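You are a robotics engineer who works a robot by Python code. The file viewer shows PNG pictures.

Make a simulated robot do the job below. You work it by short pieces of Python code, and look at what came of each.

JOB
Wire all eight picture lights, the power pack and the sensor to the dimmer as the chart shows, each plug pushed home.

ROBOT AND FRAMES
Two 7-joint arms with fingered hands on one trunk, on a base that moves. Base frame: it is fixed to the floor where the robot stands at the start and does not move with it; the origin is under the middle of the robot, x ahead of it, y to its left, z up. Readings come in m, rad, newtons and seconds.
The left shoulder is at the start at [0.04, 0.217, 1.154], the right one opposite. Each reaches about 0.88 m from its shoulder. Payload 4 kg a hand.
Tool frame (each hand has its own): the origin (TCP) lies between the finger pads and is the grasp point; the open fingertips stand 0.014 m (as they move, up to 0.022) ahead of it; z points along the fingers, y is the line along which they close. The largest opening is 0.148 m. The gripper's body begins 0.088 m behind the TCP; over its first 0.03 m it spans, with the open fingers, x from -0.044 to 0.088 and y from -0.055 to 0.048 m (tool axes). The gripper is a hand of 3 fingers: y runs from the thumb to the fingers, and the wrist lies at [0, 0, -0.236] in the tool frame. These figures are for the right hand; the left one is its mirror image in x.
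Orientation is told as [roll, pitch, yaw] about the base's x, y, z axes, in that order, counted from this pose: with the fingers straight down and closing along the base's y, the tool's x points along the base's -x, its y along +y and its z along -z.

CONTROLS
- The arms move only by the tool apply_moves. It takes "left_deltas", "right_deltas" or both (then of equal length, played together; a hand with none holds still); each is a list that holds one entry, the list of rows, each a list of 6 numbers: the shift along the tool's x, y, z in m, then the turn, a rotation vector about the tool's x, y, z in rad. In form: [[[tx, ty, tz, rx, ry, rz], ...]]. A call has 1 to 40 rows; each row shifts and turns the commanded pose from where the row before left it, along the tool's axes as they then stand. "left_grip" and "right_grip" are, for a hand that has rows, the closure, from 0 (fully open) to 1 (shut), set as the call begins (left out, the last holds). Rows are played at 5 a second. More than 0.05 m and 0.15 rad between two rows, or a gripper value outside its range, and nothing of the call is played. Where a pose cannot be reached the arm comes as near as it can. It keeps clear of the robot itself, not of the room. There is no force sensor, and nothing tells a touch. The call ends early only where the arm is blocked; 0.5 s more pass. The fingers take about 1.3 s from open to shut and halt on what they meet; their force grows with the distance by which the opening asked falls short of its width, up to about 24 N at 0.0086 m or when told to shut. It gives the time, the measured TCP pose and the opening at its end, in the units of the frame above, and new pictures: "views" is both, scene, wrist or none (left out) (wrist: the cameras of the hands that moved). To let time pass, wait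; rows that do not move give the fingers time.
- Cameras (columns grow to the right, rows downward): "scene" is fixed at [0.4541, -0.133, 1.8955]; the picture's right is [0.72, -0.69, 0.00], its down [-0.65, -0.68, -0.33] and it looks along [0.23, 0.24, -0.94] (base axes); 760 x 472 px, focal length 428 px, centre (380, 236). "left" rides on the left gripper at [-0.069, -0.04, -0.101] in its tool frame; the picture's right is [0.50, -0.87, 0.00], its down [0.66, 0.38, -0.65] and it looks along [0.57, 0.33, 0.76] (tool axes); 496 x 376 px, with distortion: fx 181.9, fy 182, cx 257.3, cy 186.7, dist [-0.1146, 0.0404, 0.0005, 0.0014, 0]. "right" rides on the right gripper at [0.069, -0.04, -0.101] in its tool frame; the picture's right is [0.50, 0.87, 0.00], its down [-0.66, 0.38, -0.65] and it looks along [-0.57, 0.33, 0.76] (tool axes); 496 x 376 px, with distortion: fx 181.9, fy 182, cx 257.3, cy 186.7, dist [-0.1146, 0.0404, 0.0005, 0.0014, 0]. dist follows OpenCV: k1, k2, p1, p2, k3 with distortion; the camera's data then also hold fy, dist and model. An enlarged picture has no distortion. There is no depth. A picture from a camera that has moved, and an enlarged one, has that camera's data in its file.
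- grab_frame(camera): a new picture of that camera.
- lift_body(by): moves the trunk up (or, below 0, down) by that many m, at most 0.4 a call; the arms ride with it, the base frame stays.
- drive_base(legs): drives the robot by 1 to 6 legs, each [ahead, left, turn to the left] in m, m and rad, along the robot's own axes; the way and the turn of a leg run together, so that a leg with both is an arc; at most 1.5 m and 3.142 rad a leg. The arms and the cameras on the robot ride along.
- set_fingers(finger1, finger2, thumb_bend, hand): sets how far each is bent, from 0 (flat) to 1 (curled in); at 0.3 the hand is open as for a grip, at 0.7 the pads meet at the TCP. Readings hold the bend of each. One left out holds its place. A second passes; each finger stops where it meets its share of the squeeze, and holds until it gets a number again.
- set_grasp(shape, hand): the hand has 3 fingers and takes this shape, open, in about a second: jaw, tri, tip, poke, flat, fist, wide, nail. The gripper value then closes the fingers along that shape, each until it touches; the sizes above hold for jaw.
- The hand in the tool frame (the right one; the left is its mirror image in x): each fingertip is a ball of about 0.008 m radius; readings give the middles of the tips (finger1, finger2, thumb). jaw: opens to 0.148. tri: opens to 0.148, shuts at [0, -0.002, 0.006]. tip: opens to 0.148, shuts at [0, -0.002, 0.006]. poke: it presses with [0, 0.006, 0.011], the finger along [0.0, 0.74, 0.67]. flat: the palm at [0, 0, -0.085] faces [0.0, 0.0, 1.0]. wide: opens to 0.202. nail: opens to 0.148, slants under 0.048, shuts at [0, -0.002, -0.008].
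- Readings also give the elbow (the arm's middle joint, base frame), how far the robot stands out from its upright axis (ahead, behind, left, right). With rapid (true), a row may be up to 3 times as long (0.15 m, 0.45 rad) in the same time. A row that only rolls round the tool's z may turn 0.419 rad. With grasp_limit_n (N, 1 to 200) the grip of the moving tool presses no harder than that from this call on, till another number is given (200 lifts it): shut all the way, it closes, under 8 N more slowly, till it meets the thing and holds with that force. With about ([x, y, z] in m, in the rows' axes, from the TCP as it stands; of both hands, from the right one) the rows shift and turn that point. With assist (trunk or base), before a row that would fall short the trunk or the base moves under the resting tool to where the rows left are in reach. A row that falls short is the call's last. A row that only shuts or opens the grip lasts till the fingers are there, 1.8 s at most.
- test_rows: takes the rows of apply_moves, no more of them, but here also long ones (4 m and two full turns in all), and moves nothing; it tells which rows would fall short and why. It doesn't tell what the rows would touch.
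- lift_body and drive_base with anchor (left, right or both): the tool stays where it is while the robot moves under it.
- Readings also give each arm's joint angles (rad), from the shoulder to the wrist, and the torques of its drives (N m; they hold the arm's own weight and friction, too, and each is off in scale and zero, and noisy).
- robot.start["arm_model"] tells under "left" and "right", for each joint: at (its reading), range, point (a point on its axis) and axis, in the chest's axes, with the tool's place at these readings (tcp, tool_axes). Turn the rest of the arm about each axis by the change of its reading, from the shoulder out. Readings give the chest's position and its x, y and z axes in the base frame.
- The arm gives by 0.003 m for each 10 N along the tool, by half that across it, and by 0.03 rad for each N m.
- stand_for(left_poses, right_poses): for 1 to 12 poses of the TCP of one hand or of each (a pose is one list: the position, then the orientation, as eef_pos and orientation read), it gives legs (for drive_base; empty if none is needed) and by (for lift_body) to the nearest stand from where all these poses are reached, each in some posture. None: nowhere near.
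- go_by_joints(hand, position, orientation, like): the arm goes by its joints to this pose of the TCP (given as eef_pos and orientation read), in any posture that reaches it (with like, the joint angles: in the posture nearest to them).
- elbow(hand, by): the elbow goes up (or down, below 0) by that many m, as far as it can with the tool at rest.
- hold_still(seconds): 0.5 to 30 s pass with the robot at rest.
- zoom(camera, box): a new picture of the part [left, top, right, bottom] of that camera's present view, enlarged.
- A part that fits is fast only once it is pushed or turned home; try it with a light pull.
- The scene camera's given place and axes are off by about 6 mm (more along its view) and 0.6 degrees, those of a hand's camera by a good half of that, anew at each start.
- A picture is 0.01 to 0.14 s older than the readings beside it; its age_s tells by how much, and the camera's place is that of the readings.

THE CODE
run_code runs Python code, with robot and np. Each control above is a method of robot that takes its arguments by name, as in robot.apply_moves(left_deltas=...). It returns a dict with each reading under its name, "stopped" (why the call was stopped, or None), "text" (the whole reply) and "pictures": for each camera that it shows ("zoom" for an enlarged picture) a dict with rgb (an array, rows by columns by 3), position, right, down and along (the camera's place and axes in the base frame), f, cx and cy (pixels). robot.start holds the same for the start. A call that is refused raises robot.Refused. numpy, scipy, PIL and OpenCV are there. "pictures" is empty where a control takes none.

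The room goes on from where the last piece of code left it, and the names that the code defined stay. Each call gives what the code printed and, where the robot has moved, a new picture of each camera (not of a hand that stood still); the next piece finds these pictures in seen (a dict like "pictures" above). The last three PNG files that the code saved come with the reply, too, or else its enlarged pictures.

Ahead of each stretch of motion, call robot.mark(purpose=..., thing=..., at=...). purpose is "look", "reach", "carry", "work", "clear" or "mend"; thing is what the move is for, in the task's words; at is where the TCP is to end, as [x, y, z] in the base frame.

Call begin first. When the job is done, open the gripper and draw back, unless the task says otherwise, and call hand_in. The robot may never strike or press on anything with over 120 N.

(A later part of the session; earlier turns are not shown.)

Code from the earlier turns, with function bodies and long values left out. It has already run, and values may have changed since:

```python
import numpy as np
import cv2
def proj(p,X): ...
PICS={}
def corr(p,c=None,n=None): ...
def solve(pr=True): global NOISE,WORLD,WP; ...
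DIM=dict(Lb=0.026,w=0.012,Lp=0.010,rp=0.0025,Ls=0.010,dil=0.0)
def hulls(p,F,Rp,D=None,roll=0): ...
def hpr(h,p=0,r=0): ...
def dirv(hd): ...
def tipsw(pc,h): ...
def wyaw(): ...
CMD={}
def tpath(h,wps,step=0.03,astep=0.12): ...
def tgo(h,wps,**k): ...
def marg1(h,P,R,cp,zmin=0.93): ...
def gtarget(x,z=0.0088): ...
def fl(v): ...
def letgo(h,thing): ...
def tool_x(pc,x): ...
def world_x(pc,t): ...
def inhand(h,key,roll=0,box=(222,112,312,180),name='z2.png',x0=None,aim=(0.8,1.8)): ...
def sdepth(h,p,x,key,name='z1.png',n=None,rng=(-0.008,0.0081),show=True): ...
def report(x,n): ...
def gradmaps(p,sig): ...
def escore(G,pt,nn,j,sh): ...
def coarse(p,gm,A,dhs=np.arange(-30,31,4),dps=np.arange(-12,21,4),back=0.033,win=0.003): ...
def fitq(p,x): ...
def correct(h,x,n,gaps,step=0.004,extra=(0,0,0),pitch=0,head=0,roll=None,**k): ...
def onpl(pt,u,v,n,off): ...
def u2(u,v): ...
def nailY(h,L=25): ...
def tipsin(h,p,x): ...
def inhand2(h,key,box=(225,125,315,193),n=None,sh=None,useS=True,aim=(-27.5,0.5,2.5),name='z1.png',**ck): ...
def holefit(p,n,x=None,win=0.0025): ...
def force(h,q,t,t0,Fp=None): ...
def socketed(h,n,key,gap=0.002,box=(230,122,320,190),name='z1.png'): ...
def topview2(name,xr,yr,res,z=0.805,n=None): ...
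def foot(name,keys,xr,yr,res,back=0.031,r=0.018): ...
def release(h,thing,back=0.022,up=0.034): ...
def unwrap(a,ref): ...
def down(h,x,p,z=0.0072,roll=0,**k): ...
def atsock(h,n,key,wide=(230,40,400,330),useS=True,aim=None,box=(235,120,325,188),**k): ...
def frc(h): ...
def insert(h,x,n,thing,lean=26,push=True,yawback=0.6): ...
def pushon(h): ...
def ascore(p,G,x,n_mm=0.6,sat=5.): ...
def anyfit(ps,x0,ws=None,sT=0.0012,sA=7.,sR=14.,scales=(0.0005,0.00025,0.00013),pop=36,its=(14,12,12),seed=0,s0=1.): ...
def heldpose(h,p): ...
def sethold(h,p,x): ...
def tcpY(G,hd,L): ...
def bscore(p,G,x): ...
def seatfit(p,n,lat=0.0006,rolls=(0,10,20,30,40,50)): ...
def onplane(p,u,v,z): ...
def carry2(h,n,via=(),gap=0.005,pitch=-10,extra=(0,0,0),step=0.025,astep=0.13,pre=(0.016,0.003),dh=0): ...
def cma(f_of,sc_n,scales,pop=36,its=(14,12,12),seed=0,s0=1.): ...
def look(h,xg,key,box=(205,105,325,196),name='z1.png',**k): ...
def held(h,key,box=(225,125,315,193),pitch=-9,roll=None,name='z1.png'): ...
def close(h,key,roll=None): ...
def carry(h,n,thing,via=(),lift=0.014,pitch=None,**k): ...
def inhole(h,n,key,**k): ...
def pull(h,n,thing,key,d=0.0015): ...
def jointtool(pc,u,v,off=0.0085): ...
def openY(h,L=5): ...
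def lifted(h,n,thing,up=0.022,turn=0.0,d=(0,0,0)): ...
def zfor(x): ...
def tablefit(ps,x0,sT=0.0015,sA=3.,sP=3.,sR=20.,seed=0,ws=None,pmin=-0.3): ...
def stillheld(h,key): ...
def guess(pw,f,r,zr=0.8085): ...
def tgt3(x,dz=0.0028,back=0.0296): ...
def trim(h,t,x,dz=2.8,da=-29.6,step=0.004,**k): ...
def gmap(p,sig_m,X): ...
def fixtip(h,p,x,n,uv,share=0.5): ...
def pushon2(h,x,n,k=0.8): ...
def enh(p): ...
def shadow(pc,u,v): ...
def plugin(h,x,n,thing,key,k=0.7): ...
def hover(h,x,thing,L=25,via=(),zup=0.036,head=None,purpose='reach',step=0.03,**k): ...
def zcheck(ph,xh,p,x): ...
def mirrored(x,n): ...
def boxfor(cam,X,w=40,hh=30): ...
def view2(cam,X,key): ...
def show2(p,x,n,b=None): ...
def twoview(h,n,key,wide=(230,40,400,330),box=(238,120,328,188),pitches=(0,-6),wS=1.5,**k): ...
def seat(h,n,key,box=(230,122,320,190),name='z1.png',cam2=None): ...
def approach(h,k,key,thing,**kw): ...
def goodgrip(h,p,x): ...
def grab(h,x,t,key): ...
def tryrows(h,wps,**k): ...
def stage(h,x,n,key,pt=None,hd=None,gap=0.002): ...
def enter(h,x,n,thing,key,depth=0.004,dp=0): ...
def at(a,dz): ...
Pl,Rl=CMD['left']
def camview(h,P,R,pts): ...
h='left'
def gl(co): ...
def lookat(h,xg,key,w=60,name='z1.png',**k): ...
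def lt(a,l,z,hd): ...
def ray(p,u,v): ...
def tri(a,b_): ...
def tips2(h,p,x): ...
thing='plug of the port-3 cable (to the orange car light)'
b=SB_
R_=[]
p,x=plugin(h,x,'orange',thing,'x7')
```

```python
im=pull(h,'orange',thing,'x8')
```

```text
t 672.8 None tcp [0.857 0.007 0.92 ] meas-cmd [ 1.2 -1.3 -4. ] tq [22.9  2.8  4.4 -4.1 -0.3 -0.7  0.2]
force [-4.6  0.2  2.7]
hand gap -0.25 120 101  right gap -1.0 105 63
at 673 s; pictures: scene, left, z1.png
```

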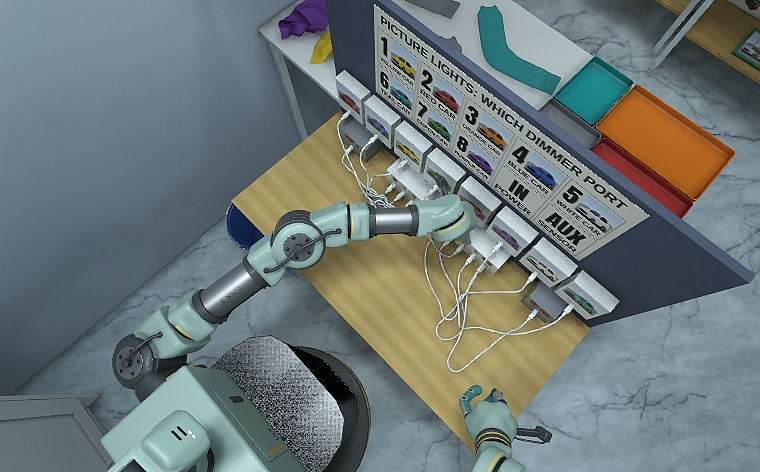

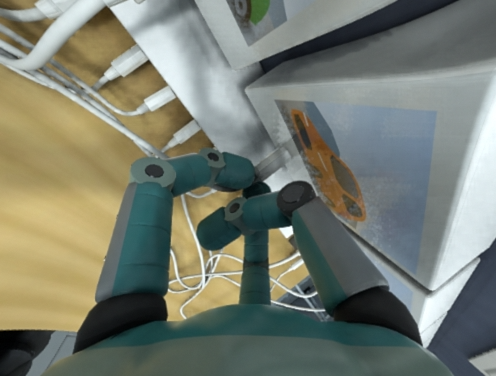

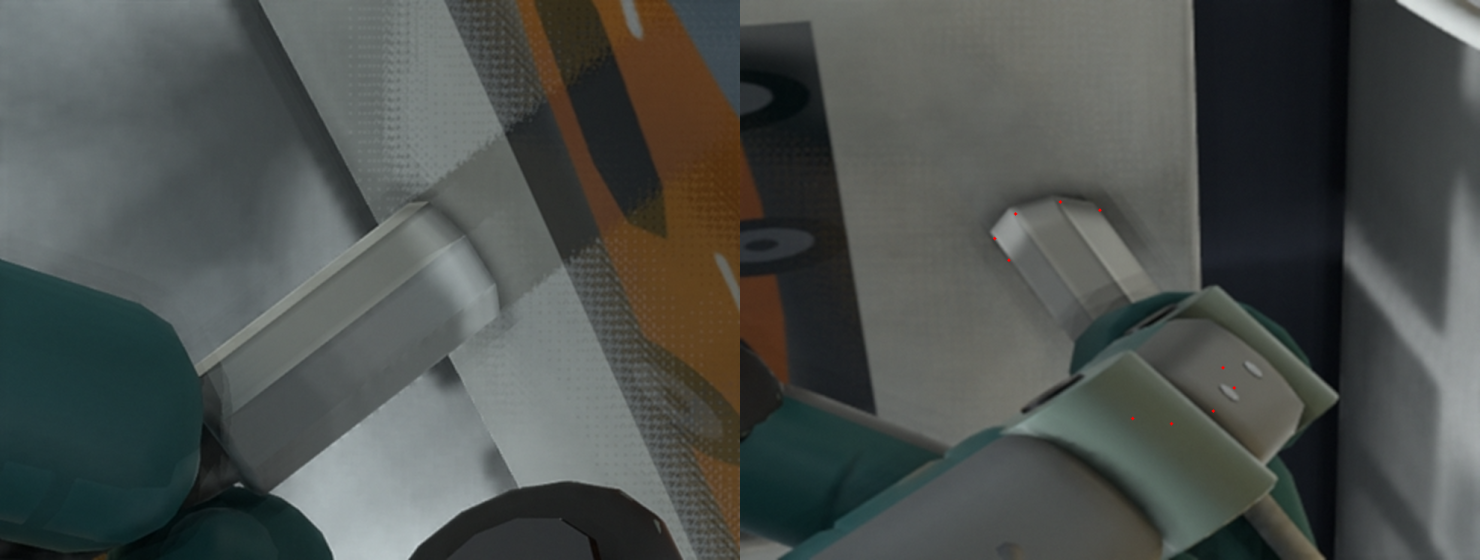

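```python
release(h,thing)
Pa,Ra_=CMD['left'];Pend=np.array([0.54,0.31,0.985])
robot.mark(purpose='clear',thing='hands away from the wiring',at=fl(Pend))
r=tgo('left',[(Pa+[-0.10,0.02,0.02],Ra_,0.03)])
rowsL=tpath('left',[(Pend,Rl,0.04)]);n_=len(rowsL)
Pb,Rb=CMD['right'];dR=Rb.T@np.array([-0.05,-0.02,0.03])/n_;rowsR=[[*map(float,dR),0.,0.,0.] for _ in range(n_)]
rowsL=[[float(v) for v in w_] for w_ in rowsL]
tt=robot.test_rows(left_deltas=[rowsL],right_deltas=[rowsR])['text'];print(tt)
if tt.startswith('every row') or 'every row is in reach' in tt:
    LAST=robot.apply_moves(left_deltas=[rowsL],right_deltas=[rowsR],left_grip=0.0,right_grip=0.0);print(LAST['stopped'],LAST['left_eef_pos'],LAST['right_eef_pos'],LAST['left_finger_gap'],LAST['right_finger_gap'])
    CMD['left']=(Pend,Rl);CMD['right']=(Pb+[-0.05,-0.02,0.03],Rb)
```

```text
bend [0.64, 0.65, 1.0] r [0.019 0.019 0.028] z [ 0.005  0.005 -0.039] pair dist 0.0506
t 676.7 None tcp [0.733 0.029 0.976] meas-cmd [-0.4  0.1 -2.9] tq [16.8  2.3  5.1 -4.3 -0.2 -0.1  0.1]
every row is in reach
left fingertips at the last pose, as now bent (base frame): [[0.538, 0.324, 0.969], [0.529, 0.293, 0.974], [0.497, 0.322, 0.998]]
right fingertips at the last pose, as now bent (base frame): [[0.549, -0.324, 0.972], [0.541, -0.293, 0.976], [0.507, -0.323, 1.001]]
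None [0.5383, 0.3093, 0.9834] [0.5492, -0.3084, 0.9847] 0.1466 0.1467
at 680 s; pictures: scene, right, left
```

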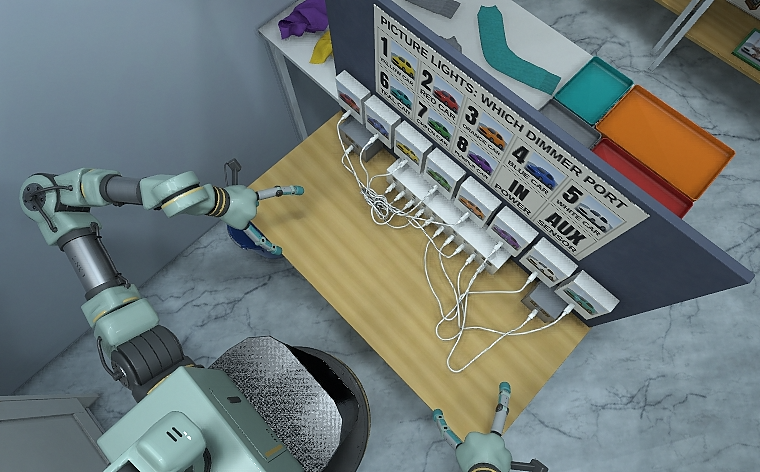

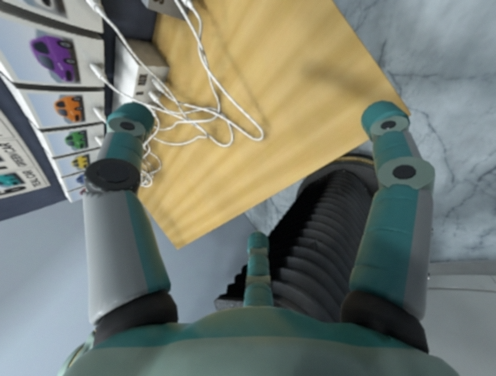

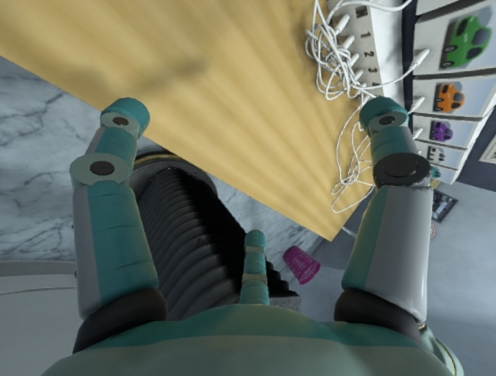

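```python
import inspect
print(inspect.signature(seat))
ims=[]
lst=['IN','1','2','3','4','5','6','7','8','AUX','POWER','SENSOR','red','blue','yellow','green','orange','purple','white','teal']
for n in lst:
    try:
        im=seat(None,n,'f'+n,name=None)
        ims.append((n,im))
    except Exception as e:
        print(n,'ERR',repr(e))
print([(n,type(i),getattr(i,'shape',getattr(i,'size',None))) for n,i in ims])
```

```text
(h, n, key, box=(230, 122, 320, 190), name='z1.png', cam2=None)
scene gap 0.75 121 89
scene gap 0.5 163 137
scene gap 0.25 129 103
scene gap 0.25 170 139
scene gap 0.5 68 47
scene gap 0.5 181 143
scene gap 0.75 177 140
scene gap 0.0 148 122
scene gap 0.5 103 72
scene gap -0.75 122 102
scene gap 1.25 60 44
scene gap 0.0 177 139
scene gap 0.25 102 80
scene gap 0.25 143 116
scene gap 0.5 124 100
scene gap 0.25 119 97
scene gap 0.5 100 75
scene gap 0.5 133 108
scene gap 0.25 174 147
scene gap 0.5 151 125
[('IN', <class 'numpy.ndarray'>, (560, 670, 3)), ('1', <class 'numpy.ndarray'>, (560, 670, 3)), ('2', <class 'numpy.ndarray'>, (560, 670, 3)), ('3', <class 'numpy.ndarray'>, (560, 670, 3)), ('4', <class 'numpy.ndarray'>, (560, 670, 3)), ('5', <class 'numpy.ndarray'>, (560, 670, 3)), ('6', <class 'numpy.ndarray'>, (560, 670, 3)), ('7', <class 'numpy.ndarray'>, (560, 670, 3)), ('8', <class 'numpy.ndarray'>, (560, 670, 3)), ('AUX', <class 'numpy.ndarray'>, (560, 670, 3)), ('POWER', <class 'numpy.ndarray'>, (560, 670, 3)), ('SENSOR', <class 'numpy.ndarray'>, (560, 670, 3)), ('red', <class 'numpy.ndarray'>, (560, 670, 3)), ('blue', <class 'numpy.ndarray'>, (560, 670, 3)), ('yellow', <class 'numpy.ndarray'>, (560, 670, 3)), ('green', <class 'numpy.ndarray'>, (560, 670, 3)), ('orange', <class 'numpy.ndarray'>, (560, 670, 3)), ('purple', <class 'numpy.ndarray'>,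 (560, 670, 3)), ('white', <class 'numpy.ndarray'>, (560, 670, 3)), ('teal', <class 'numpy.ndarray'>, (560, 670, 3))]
at 680 s; pictures: 1965_zoom.png, 1966_zoom.png, 1967_zoom.png
```

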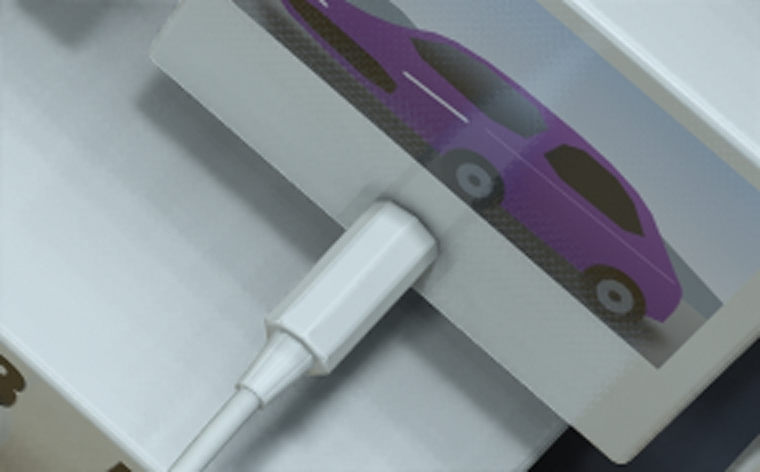

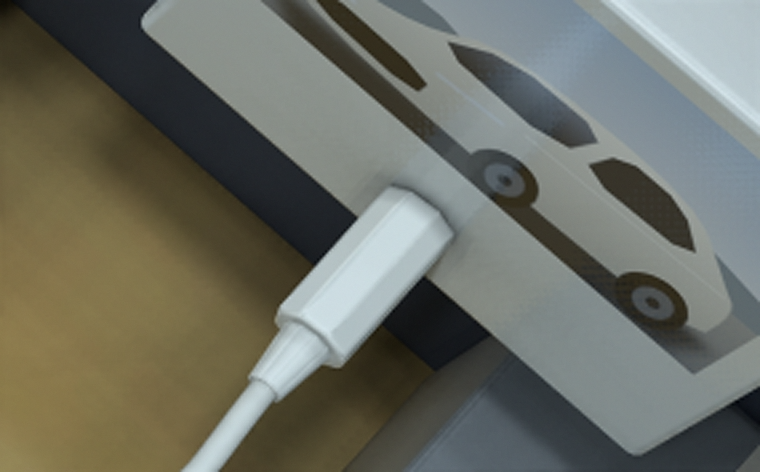

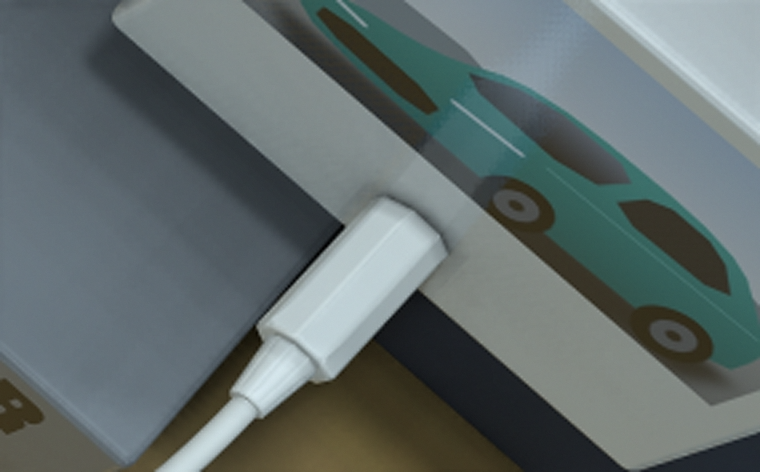

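```python
from PIL import Image, ImageDraw
def mont(items,name,cols=4,w=335,h=280):
    rows=(len(items)+cols-1)//cols
    M=Image.new('RGB',(cols*w,rows*h))
    for i,(n,im) in enumerate(items):
        I=Image.fromarray(np.asarray(im).astype(np.uint8)).resize((w,h),Image.LANCZOS)
        d=ImageDraw.Draw(I); d.rectangle([0,0,60,14],fill=(0,0,0)); d.text((2,1),n,fill=(255,255,0))
        M.paste(I,((i%cols)*w,(i//cols)*h))
    M.save(name)
mont(ims[:6],'m1.png',cols=3,w=500,h=418)
mont(ims[6:12],'m2.png',cols=3,w=500,h=418)
mont(ims[12:],'m3.png',cols=4,w=400,h=334)
```

```text
at 680 s; pictures: m1.png, m2.png, m3.png
```

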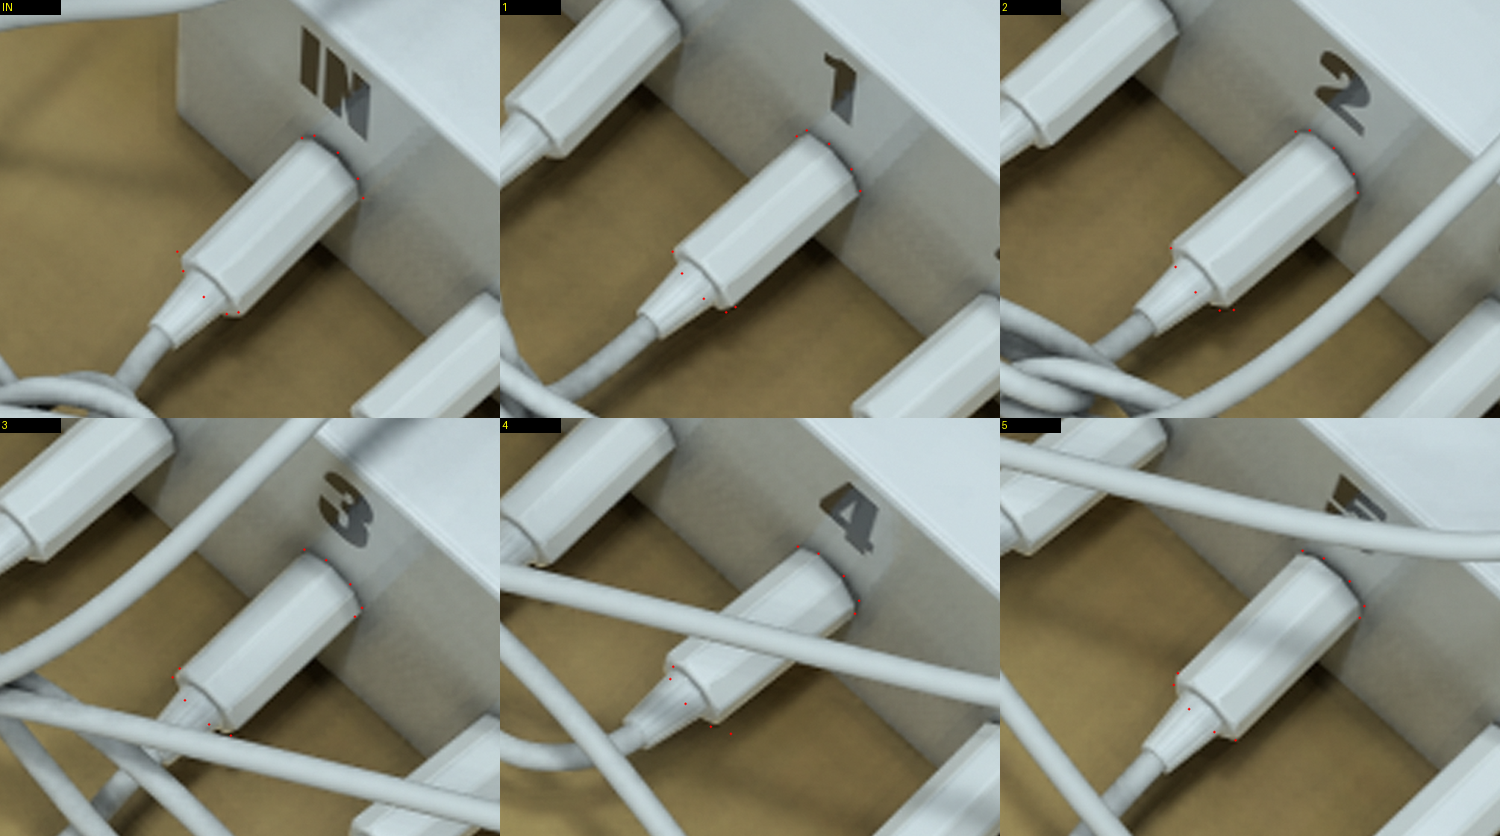

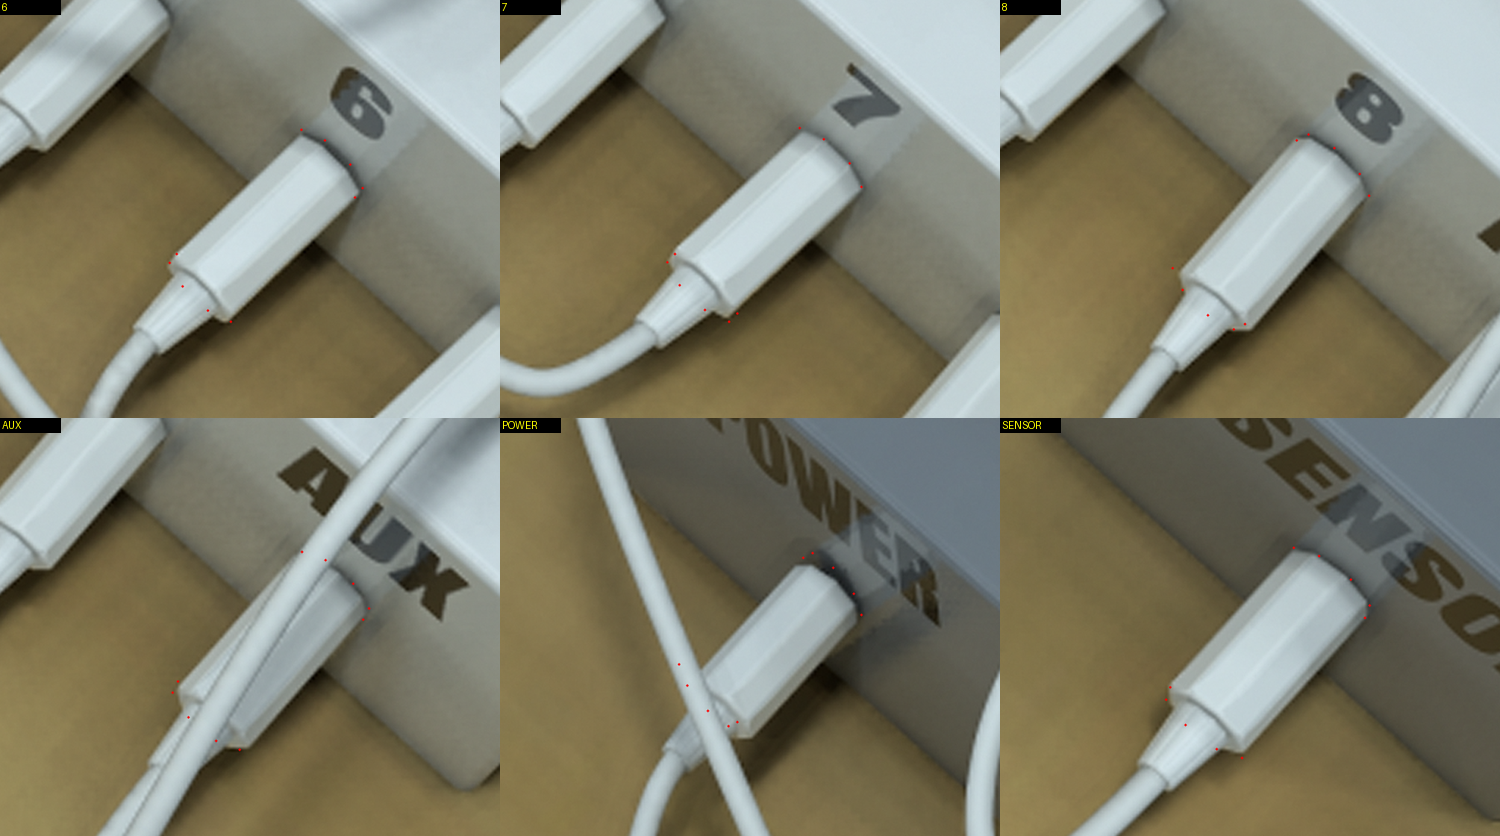

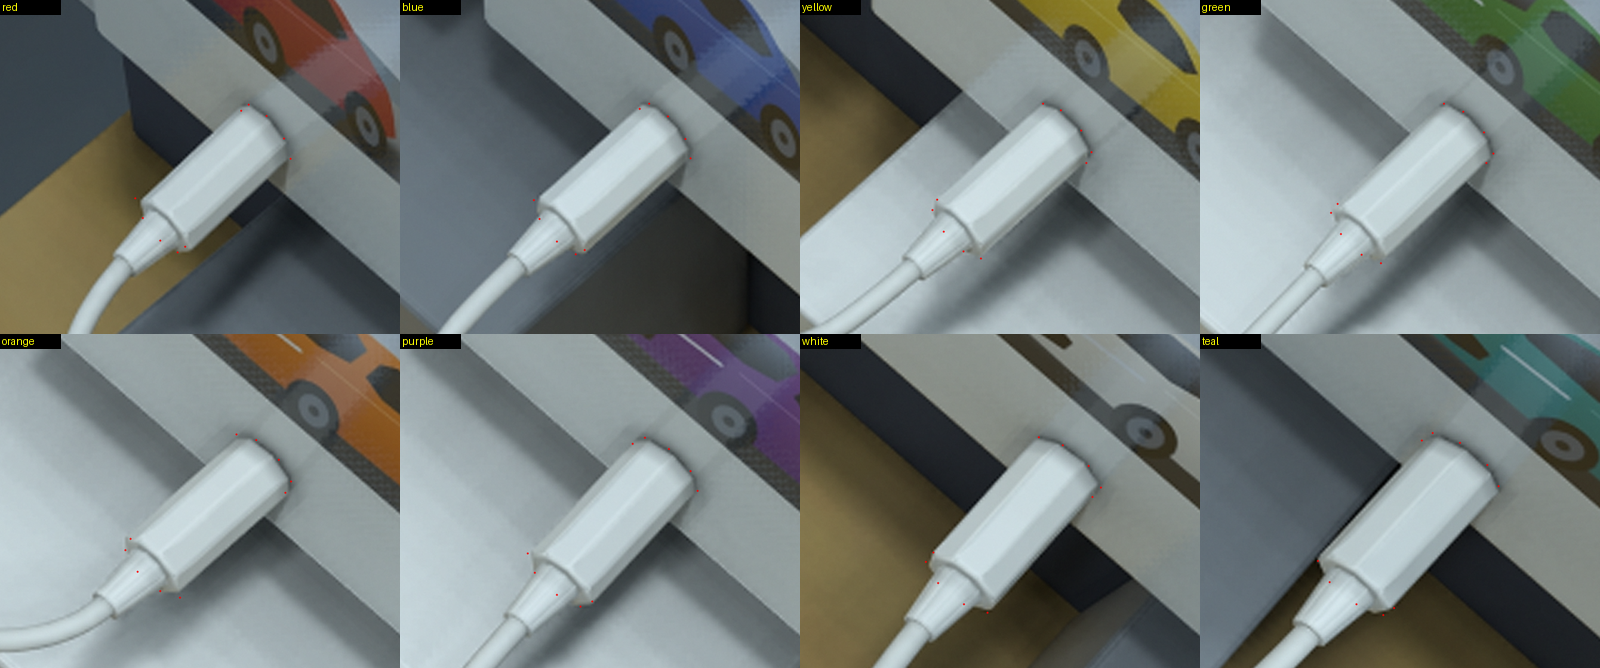

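```python
cand=[]
for k,p_ in PICS.items():
    try:
        if np.linalg.norm(np.array(p_['position'])-[0.4541,-0.133,1.8955])<0.05:
            u=proj(p_,WORLD['POWER'])[0]; Hh,Ww=p_['rgb'].shape[:2]
            if 0<u[0]<Ww and 0<u[1]<Hh: cand.append((k,u.round(),p_['rgb'].shape,round(float(p_['f']))))
    except Exception as e: pass
for c_ in cand: print(c_)
```

```text
('s0', array([160., 360.]), (472, 760, 3), 2584)
('c16s', array([1032.,  330.]), (944, 1520, 3), 13709)
('c17s', array([904., 330.]), (944, 1520, 3), 13709)
('c18s', array([1032.,  458.]), (944, 1520, 3), 13709)
('d5s', array([904., 330.]), (944, 1520, 3), 13709)
('d6s', array([904., 330.]), (944, 1520, 3), 13709)
('d7s', array([404., 189.]), (472, 760, 3), 6854)
('d8s', array([872., 298.]), (944, 1520, 3), 13709)
('d9s', array([808., 394.]), (944, 1520, 3), 13709)
('d10s', array([808., 394.]), (944, 1520, 3), 13709)
('j6s', array([136., 586.]), (944, 1520, 3), 13709)
('j7s', array([136., 586.]), (944, 1520, 3), 13709)
('j8as', array([ 72., 650.]), (944, 1520, 3), 13709)
('fPOWERs', array([808., 394.]), (944, 1520, 3), 13709)
at 680 s; pictures: none, as the robot has not moved
```

```python
items=[]
for k in ['d6s','d8s','d9s','d10s','fPOWERs']:
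    p_=corr(PICS[k]) if False else PICS[k]
    u=proj(p_,WORLD['POWER'])[0].astype(int)
    im=p_['rgb'][max(0,u[1]-200):u[1]+330,max(0,u[0]-400):u[0]+230]
    items.append((k,im))
p_=PICS['fSENSORs'];u=proj(p_,WORLD['SENSOR'])[0].astype(int)
items.append(('SENSOR',p_['rgb'][max(0,u[1]-200):u[1]+330,max(0,u[0]-400):u[0]+230]))
mont(items,'m1.png',cols=3,w=560,h=470)
for k in ['d8s','d9s','d10s','fPOWERs']:
    x,g,s,m=seatfit(corr(PICS[k]),'POWER'); print(k,g*1e3,s,m,x)
```

```text
d8s 4.75 87.15629103589056 70.97852697341152 [0.838 0.389 0.828 0.662 0.    0.   ]
d9s 0.2500000000000002 84.09832637881951 53.58983279391782 [ 0.842  0.389  0.828  0.662  0.    40.   ]
d10s 0.2500000000000002 112.28591997120952 84.26772079442047 [ 0.842  0.39   0.829  0.662  0.    40.   ]
fPOWERs 1.2500000000000002 60.067689512703964 44.24307229203448 [ 0.841  0.389  0.828  0.662  0.    30.   ]
at 680 s; pictures: m1.png
```

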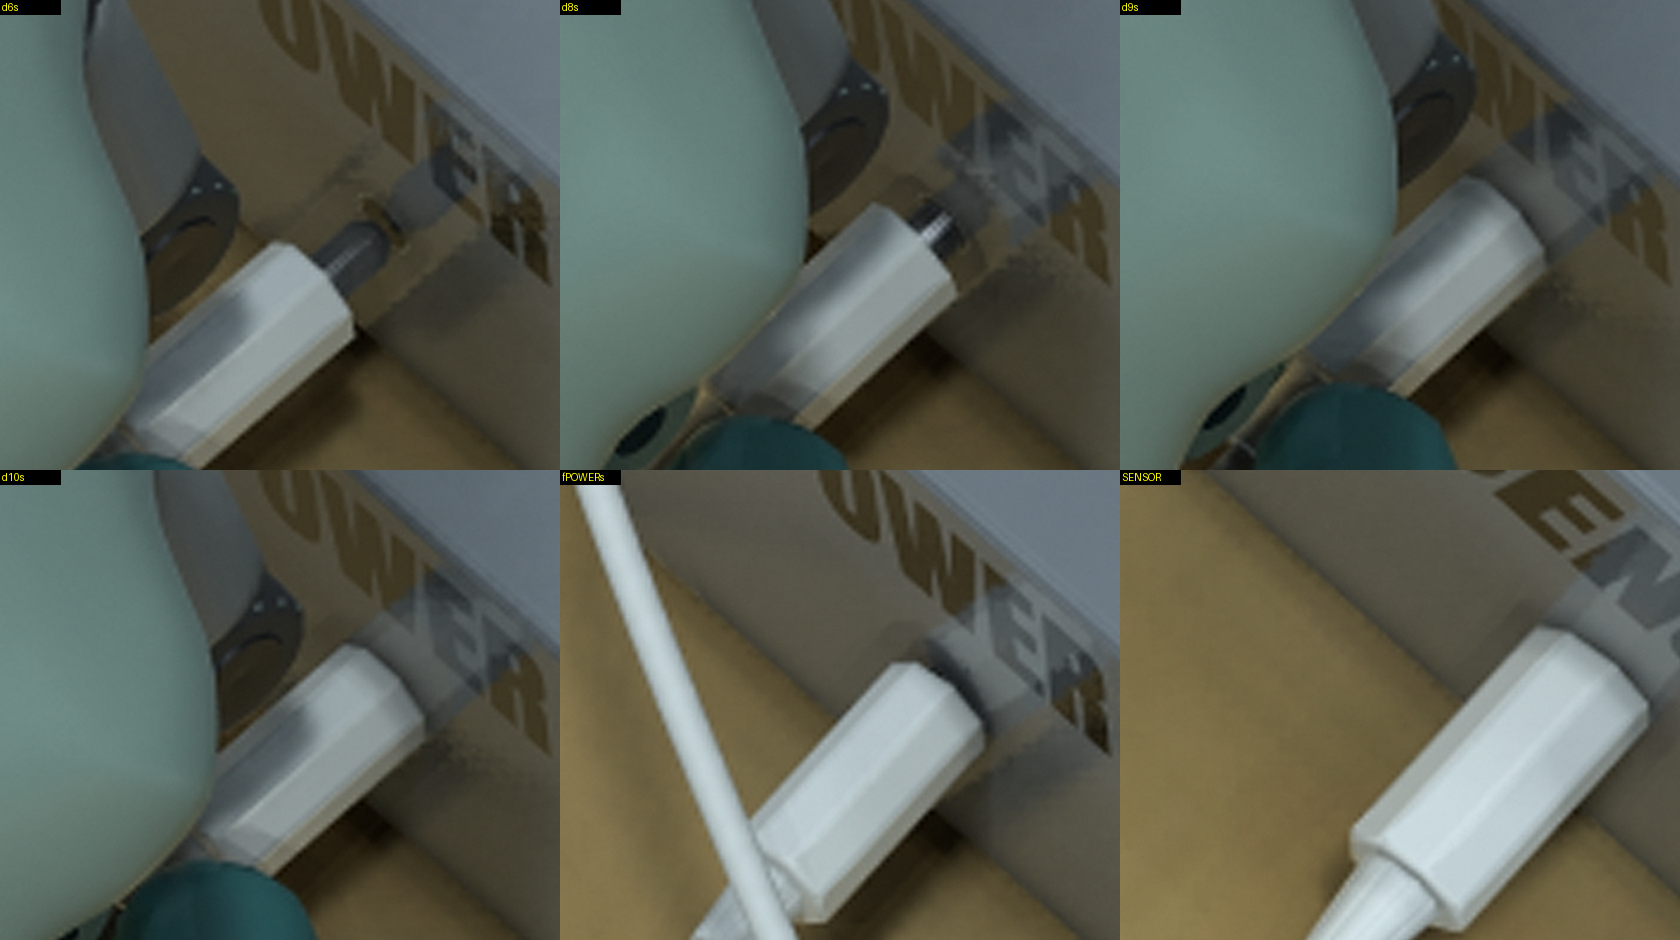

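```python
items=[]
def crop(p_,n,l=260,r=160,t=150,b_=230):
    u=proj(p_,WORLD[n])[0].astype(int)
    im=np.zeros((t+b_,l+r,3),np.uint8)
    big=np.pad(p_['rgb'],((600,600),(600,600),(0,0)))
    return big[u[1]+600-t:u[1]+600+b_,u[0]+600-l:u[0]+600+r]
for k in ['d10s','j6s','j8as','fPOWERs']:
    im=crop(PICS[k],'POWER'); im=(255*(im/255.)**0.6).astype(np.uint8)
    items.append((k,im))
mont(items,'m1.png',cols=2,w=756,h=684)
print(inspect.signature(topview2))
topview2('top.png',(0.58,0.95),(0.0,0.56),0.0004)
```

```text
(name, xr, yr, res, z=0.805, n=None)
at 680 s; pictures: m1.png, top.png
```

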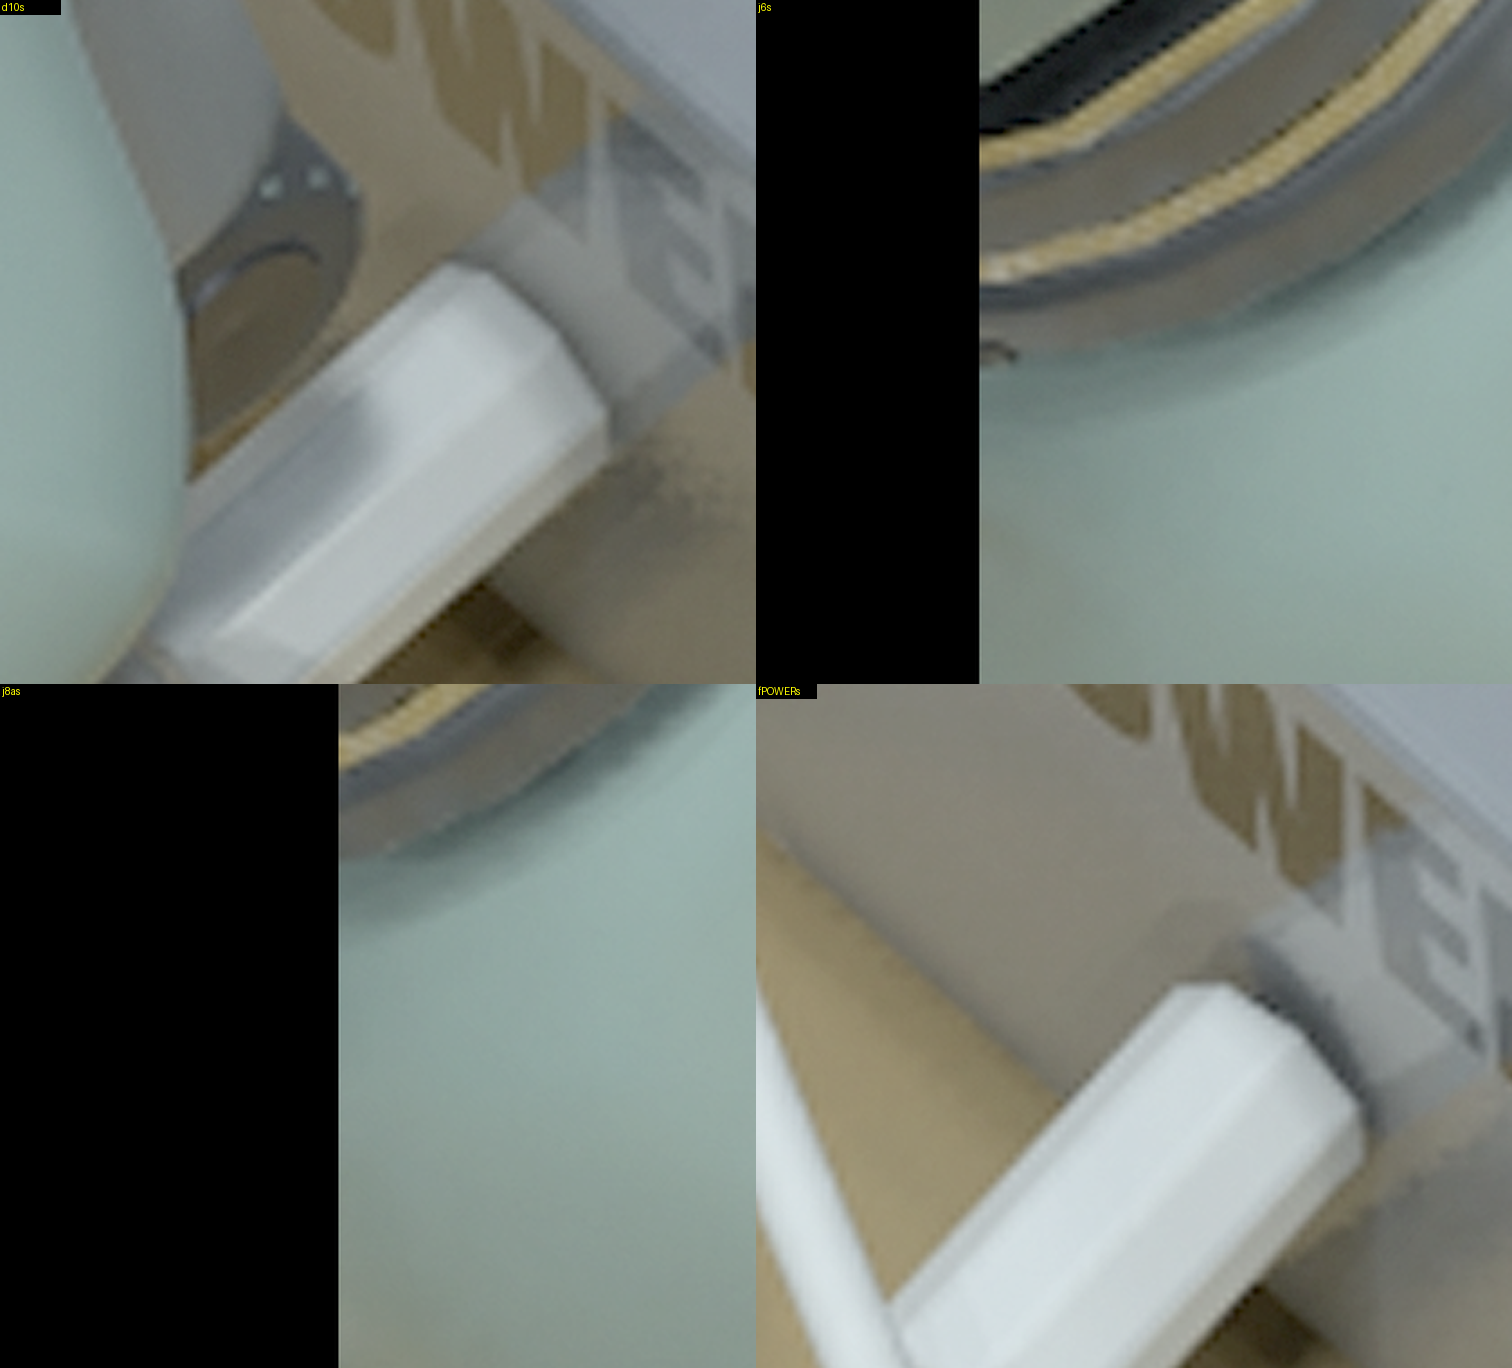

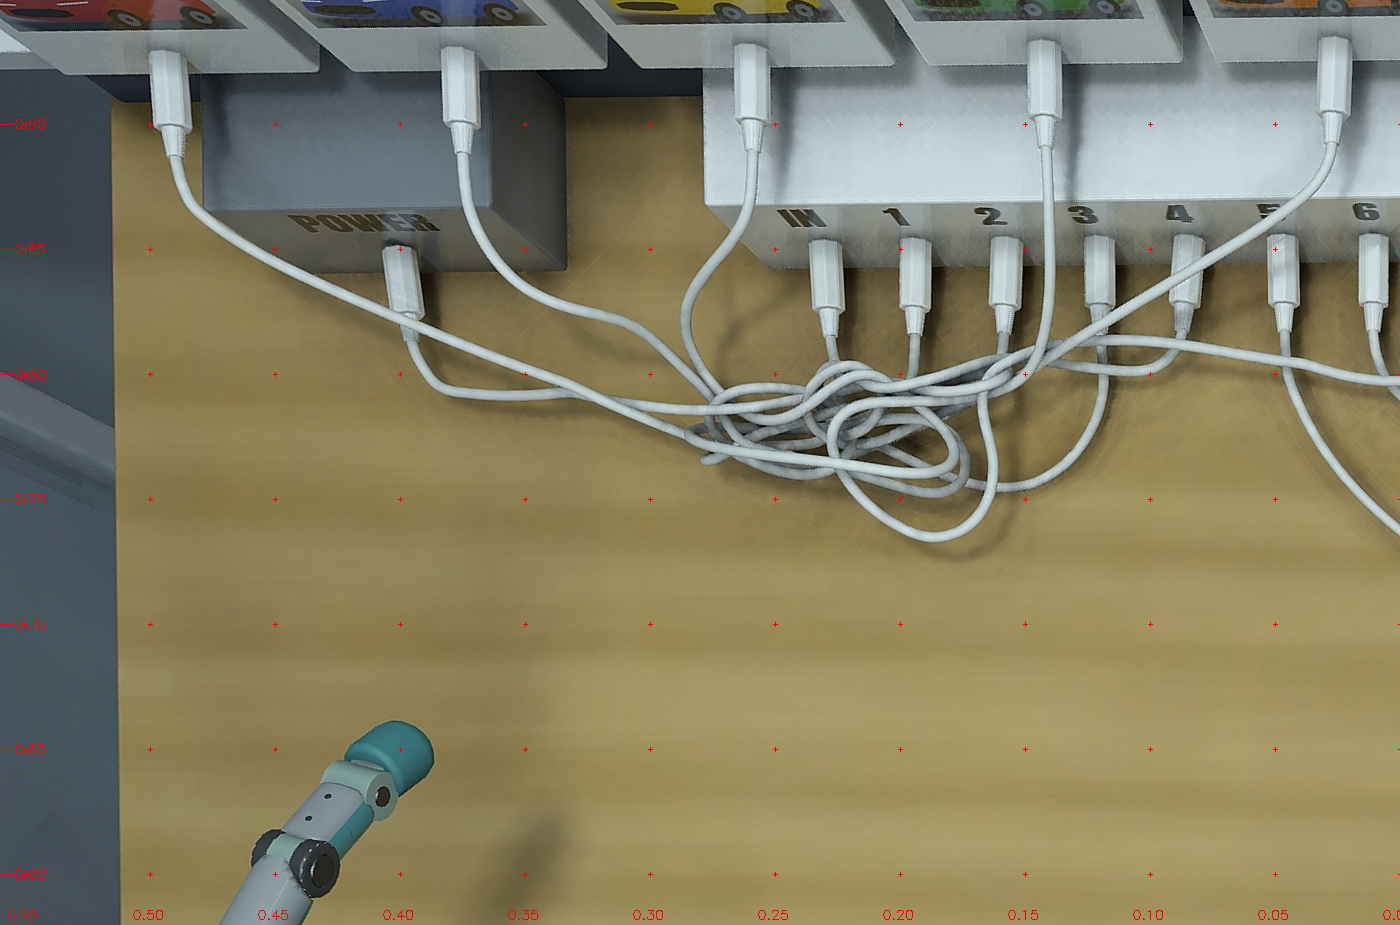

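```python
print(DIM)
bl=view2('left',WORLD['POWER']-[0.008,0,0],'fPl')
Image.fromarray(bl['rgb']).save('z1.png')
print(bl['position'],bl['f'],np.linalg.norm(bl['position']-WORLD['POWER']))
```

```text
{'Lb': 0.0257, 'w': 0.011667293923683524, 'Lp': 0.009322622186416238, 'rp': 0.002557404838824714, 'Ls': 0.01, 'dil': 0.0}
[0.539 0.389 1.078] 2733.2 0.39292801135860245
at 680 s; pictures: z1.png
```

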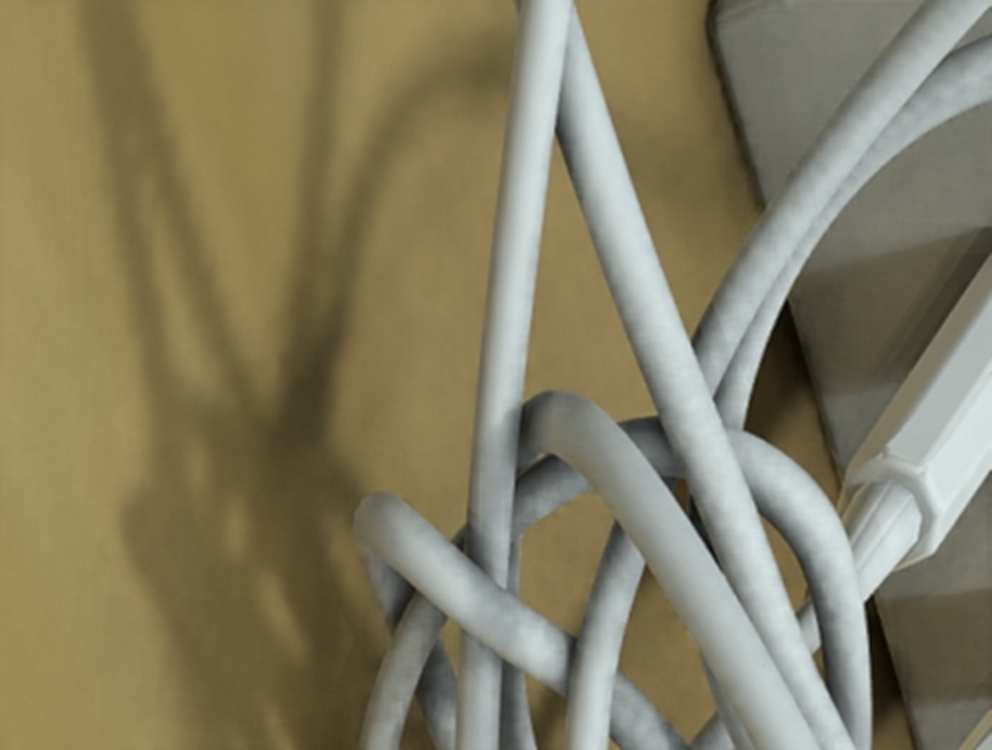

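```python
from scipy.optimize import minimize
def freefit(p,n):
    G=gmap(p,0.00015,WORLD[n]);a=dirv(wyaw());c=np.cross(a,WORLD[n]-p['position']);c/=np.linalg.norm(c)
    def X(v):return np.r_[WORLD[n]+v[0]*1e-3*c-v[1]*1e-3*a,wyaw()+v[2],0,v[3]]
    res=[]
    for ro in (0,15,30,45):
        for dy in (-5,-2.5,0,2.5,5,7.5):
            for g in (0,0.6,1.2):
                for l in (-0.6,-0.3,0,0.3,0.6):
                    v=np.array([l,g,dy,ro],float);res.append((bscore(p,G,X(v)),v))
    res.sort(key=lambda t:-t[0]);out=[]
    for s,v in res[:4]:
        r_=minimize(lambda v:-bscore(p,G,X(v)),v,method='Nelder-Mead',options=dict(initial_simplex=np.vstack([v,v+np.diag([0.2,0.3,1.2,6])]),maxfev=150))
        out.append((-r_.fun,r_.x))
    out.sort(key=lambda t:-t[0]);return out[0][0],out[0][1],X(out[0][1])
import time
t_=time.time()
FF={}
for n in ['POWER','IN','4','7','SENSOR','AUX']:
    b_=view2('scene',WORLD[n],'ff'+n);s,v,x=freefit(b_,n);FF[n]=(b_,x);print(n,round(s),v.round(2),round(time.time()-t_))
b_=corr(PICS['d10s']);s,v,x=freefit(b_,'POWER');print('POWER then',round(s),v.round(2))
items=[]
for n,(b_,x) in FF.items():
    q=dict(b_);im=b_['rgb'].copy()
    for u in hulls(b_,x[:3],hpr(x[3]),DIM,x[5])[0]:cv2.circle(im,tuple(u.astype(int)),2,(255,0,0),-1)
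    q['rgb']=im;items.append((n,crop(q,n,l=400,r=160,t=130,b_=370)))
mont(items,'m1.png',cols=3,w=560,h=500)
```

```text
POWER 164 [-0.79  1.53  7.58 33.  ] 4
IN 179 [-0.38  0.64  2.53 26.96] 7
4 146 [ 0.49  0.33 -4.89  5.29] 10
7 182 [ 0.21  0.02 -1.95  5.78] 15
SENSOR 188 [-0.05  0.06 -0.74 30.27] 19
AUX 161 [-0.15  0.24  2.55  9.63] 23
POWER then 116 [-0.27  0.21  0.68 -7.89]
at 680 s; pictures: m1.png
```

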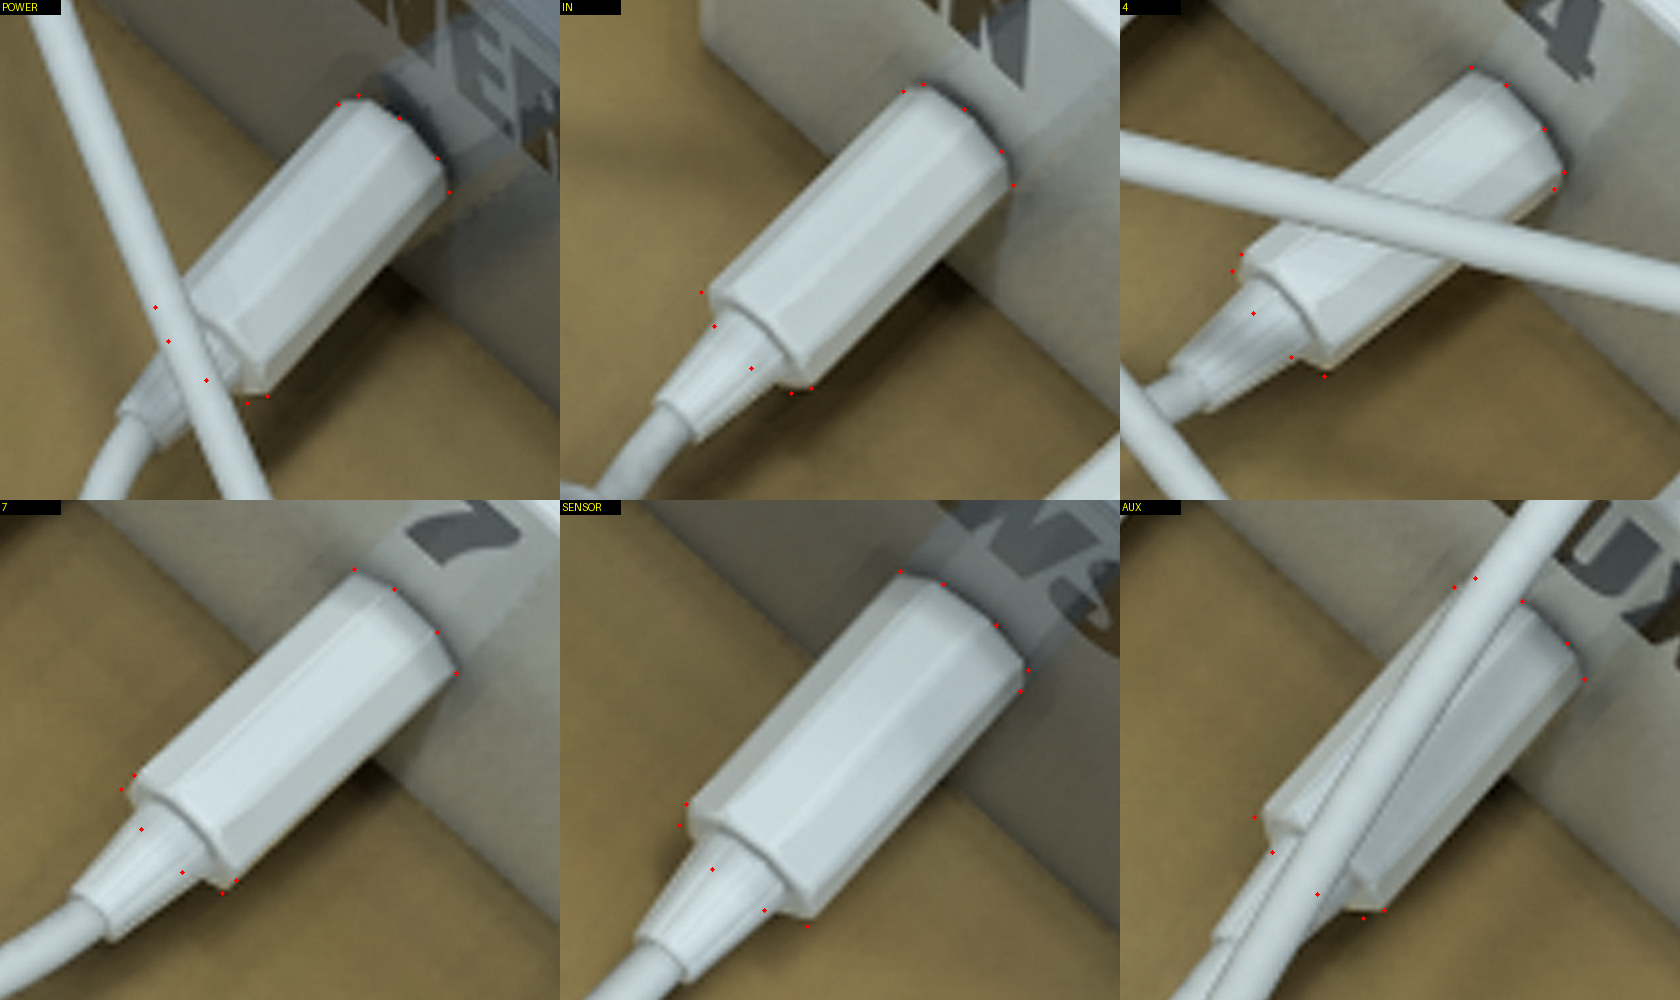

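```python
topview2('top.png',(0.62,1.0),(-0.45,0.56),0.0006)
```

```text
at 680 s; pictures: top.png
```

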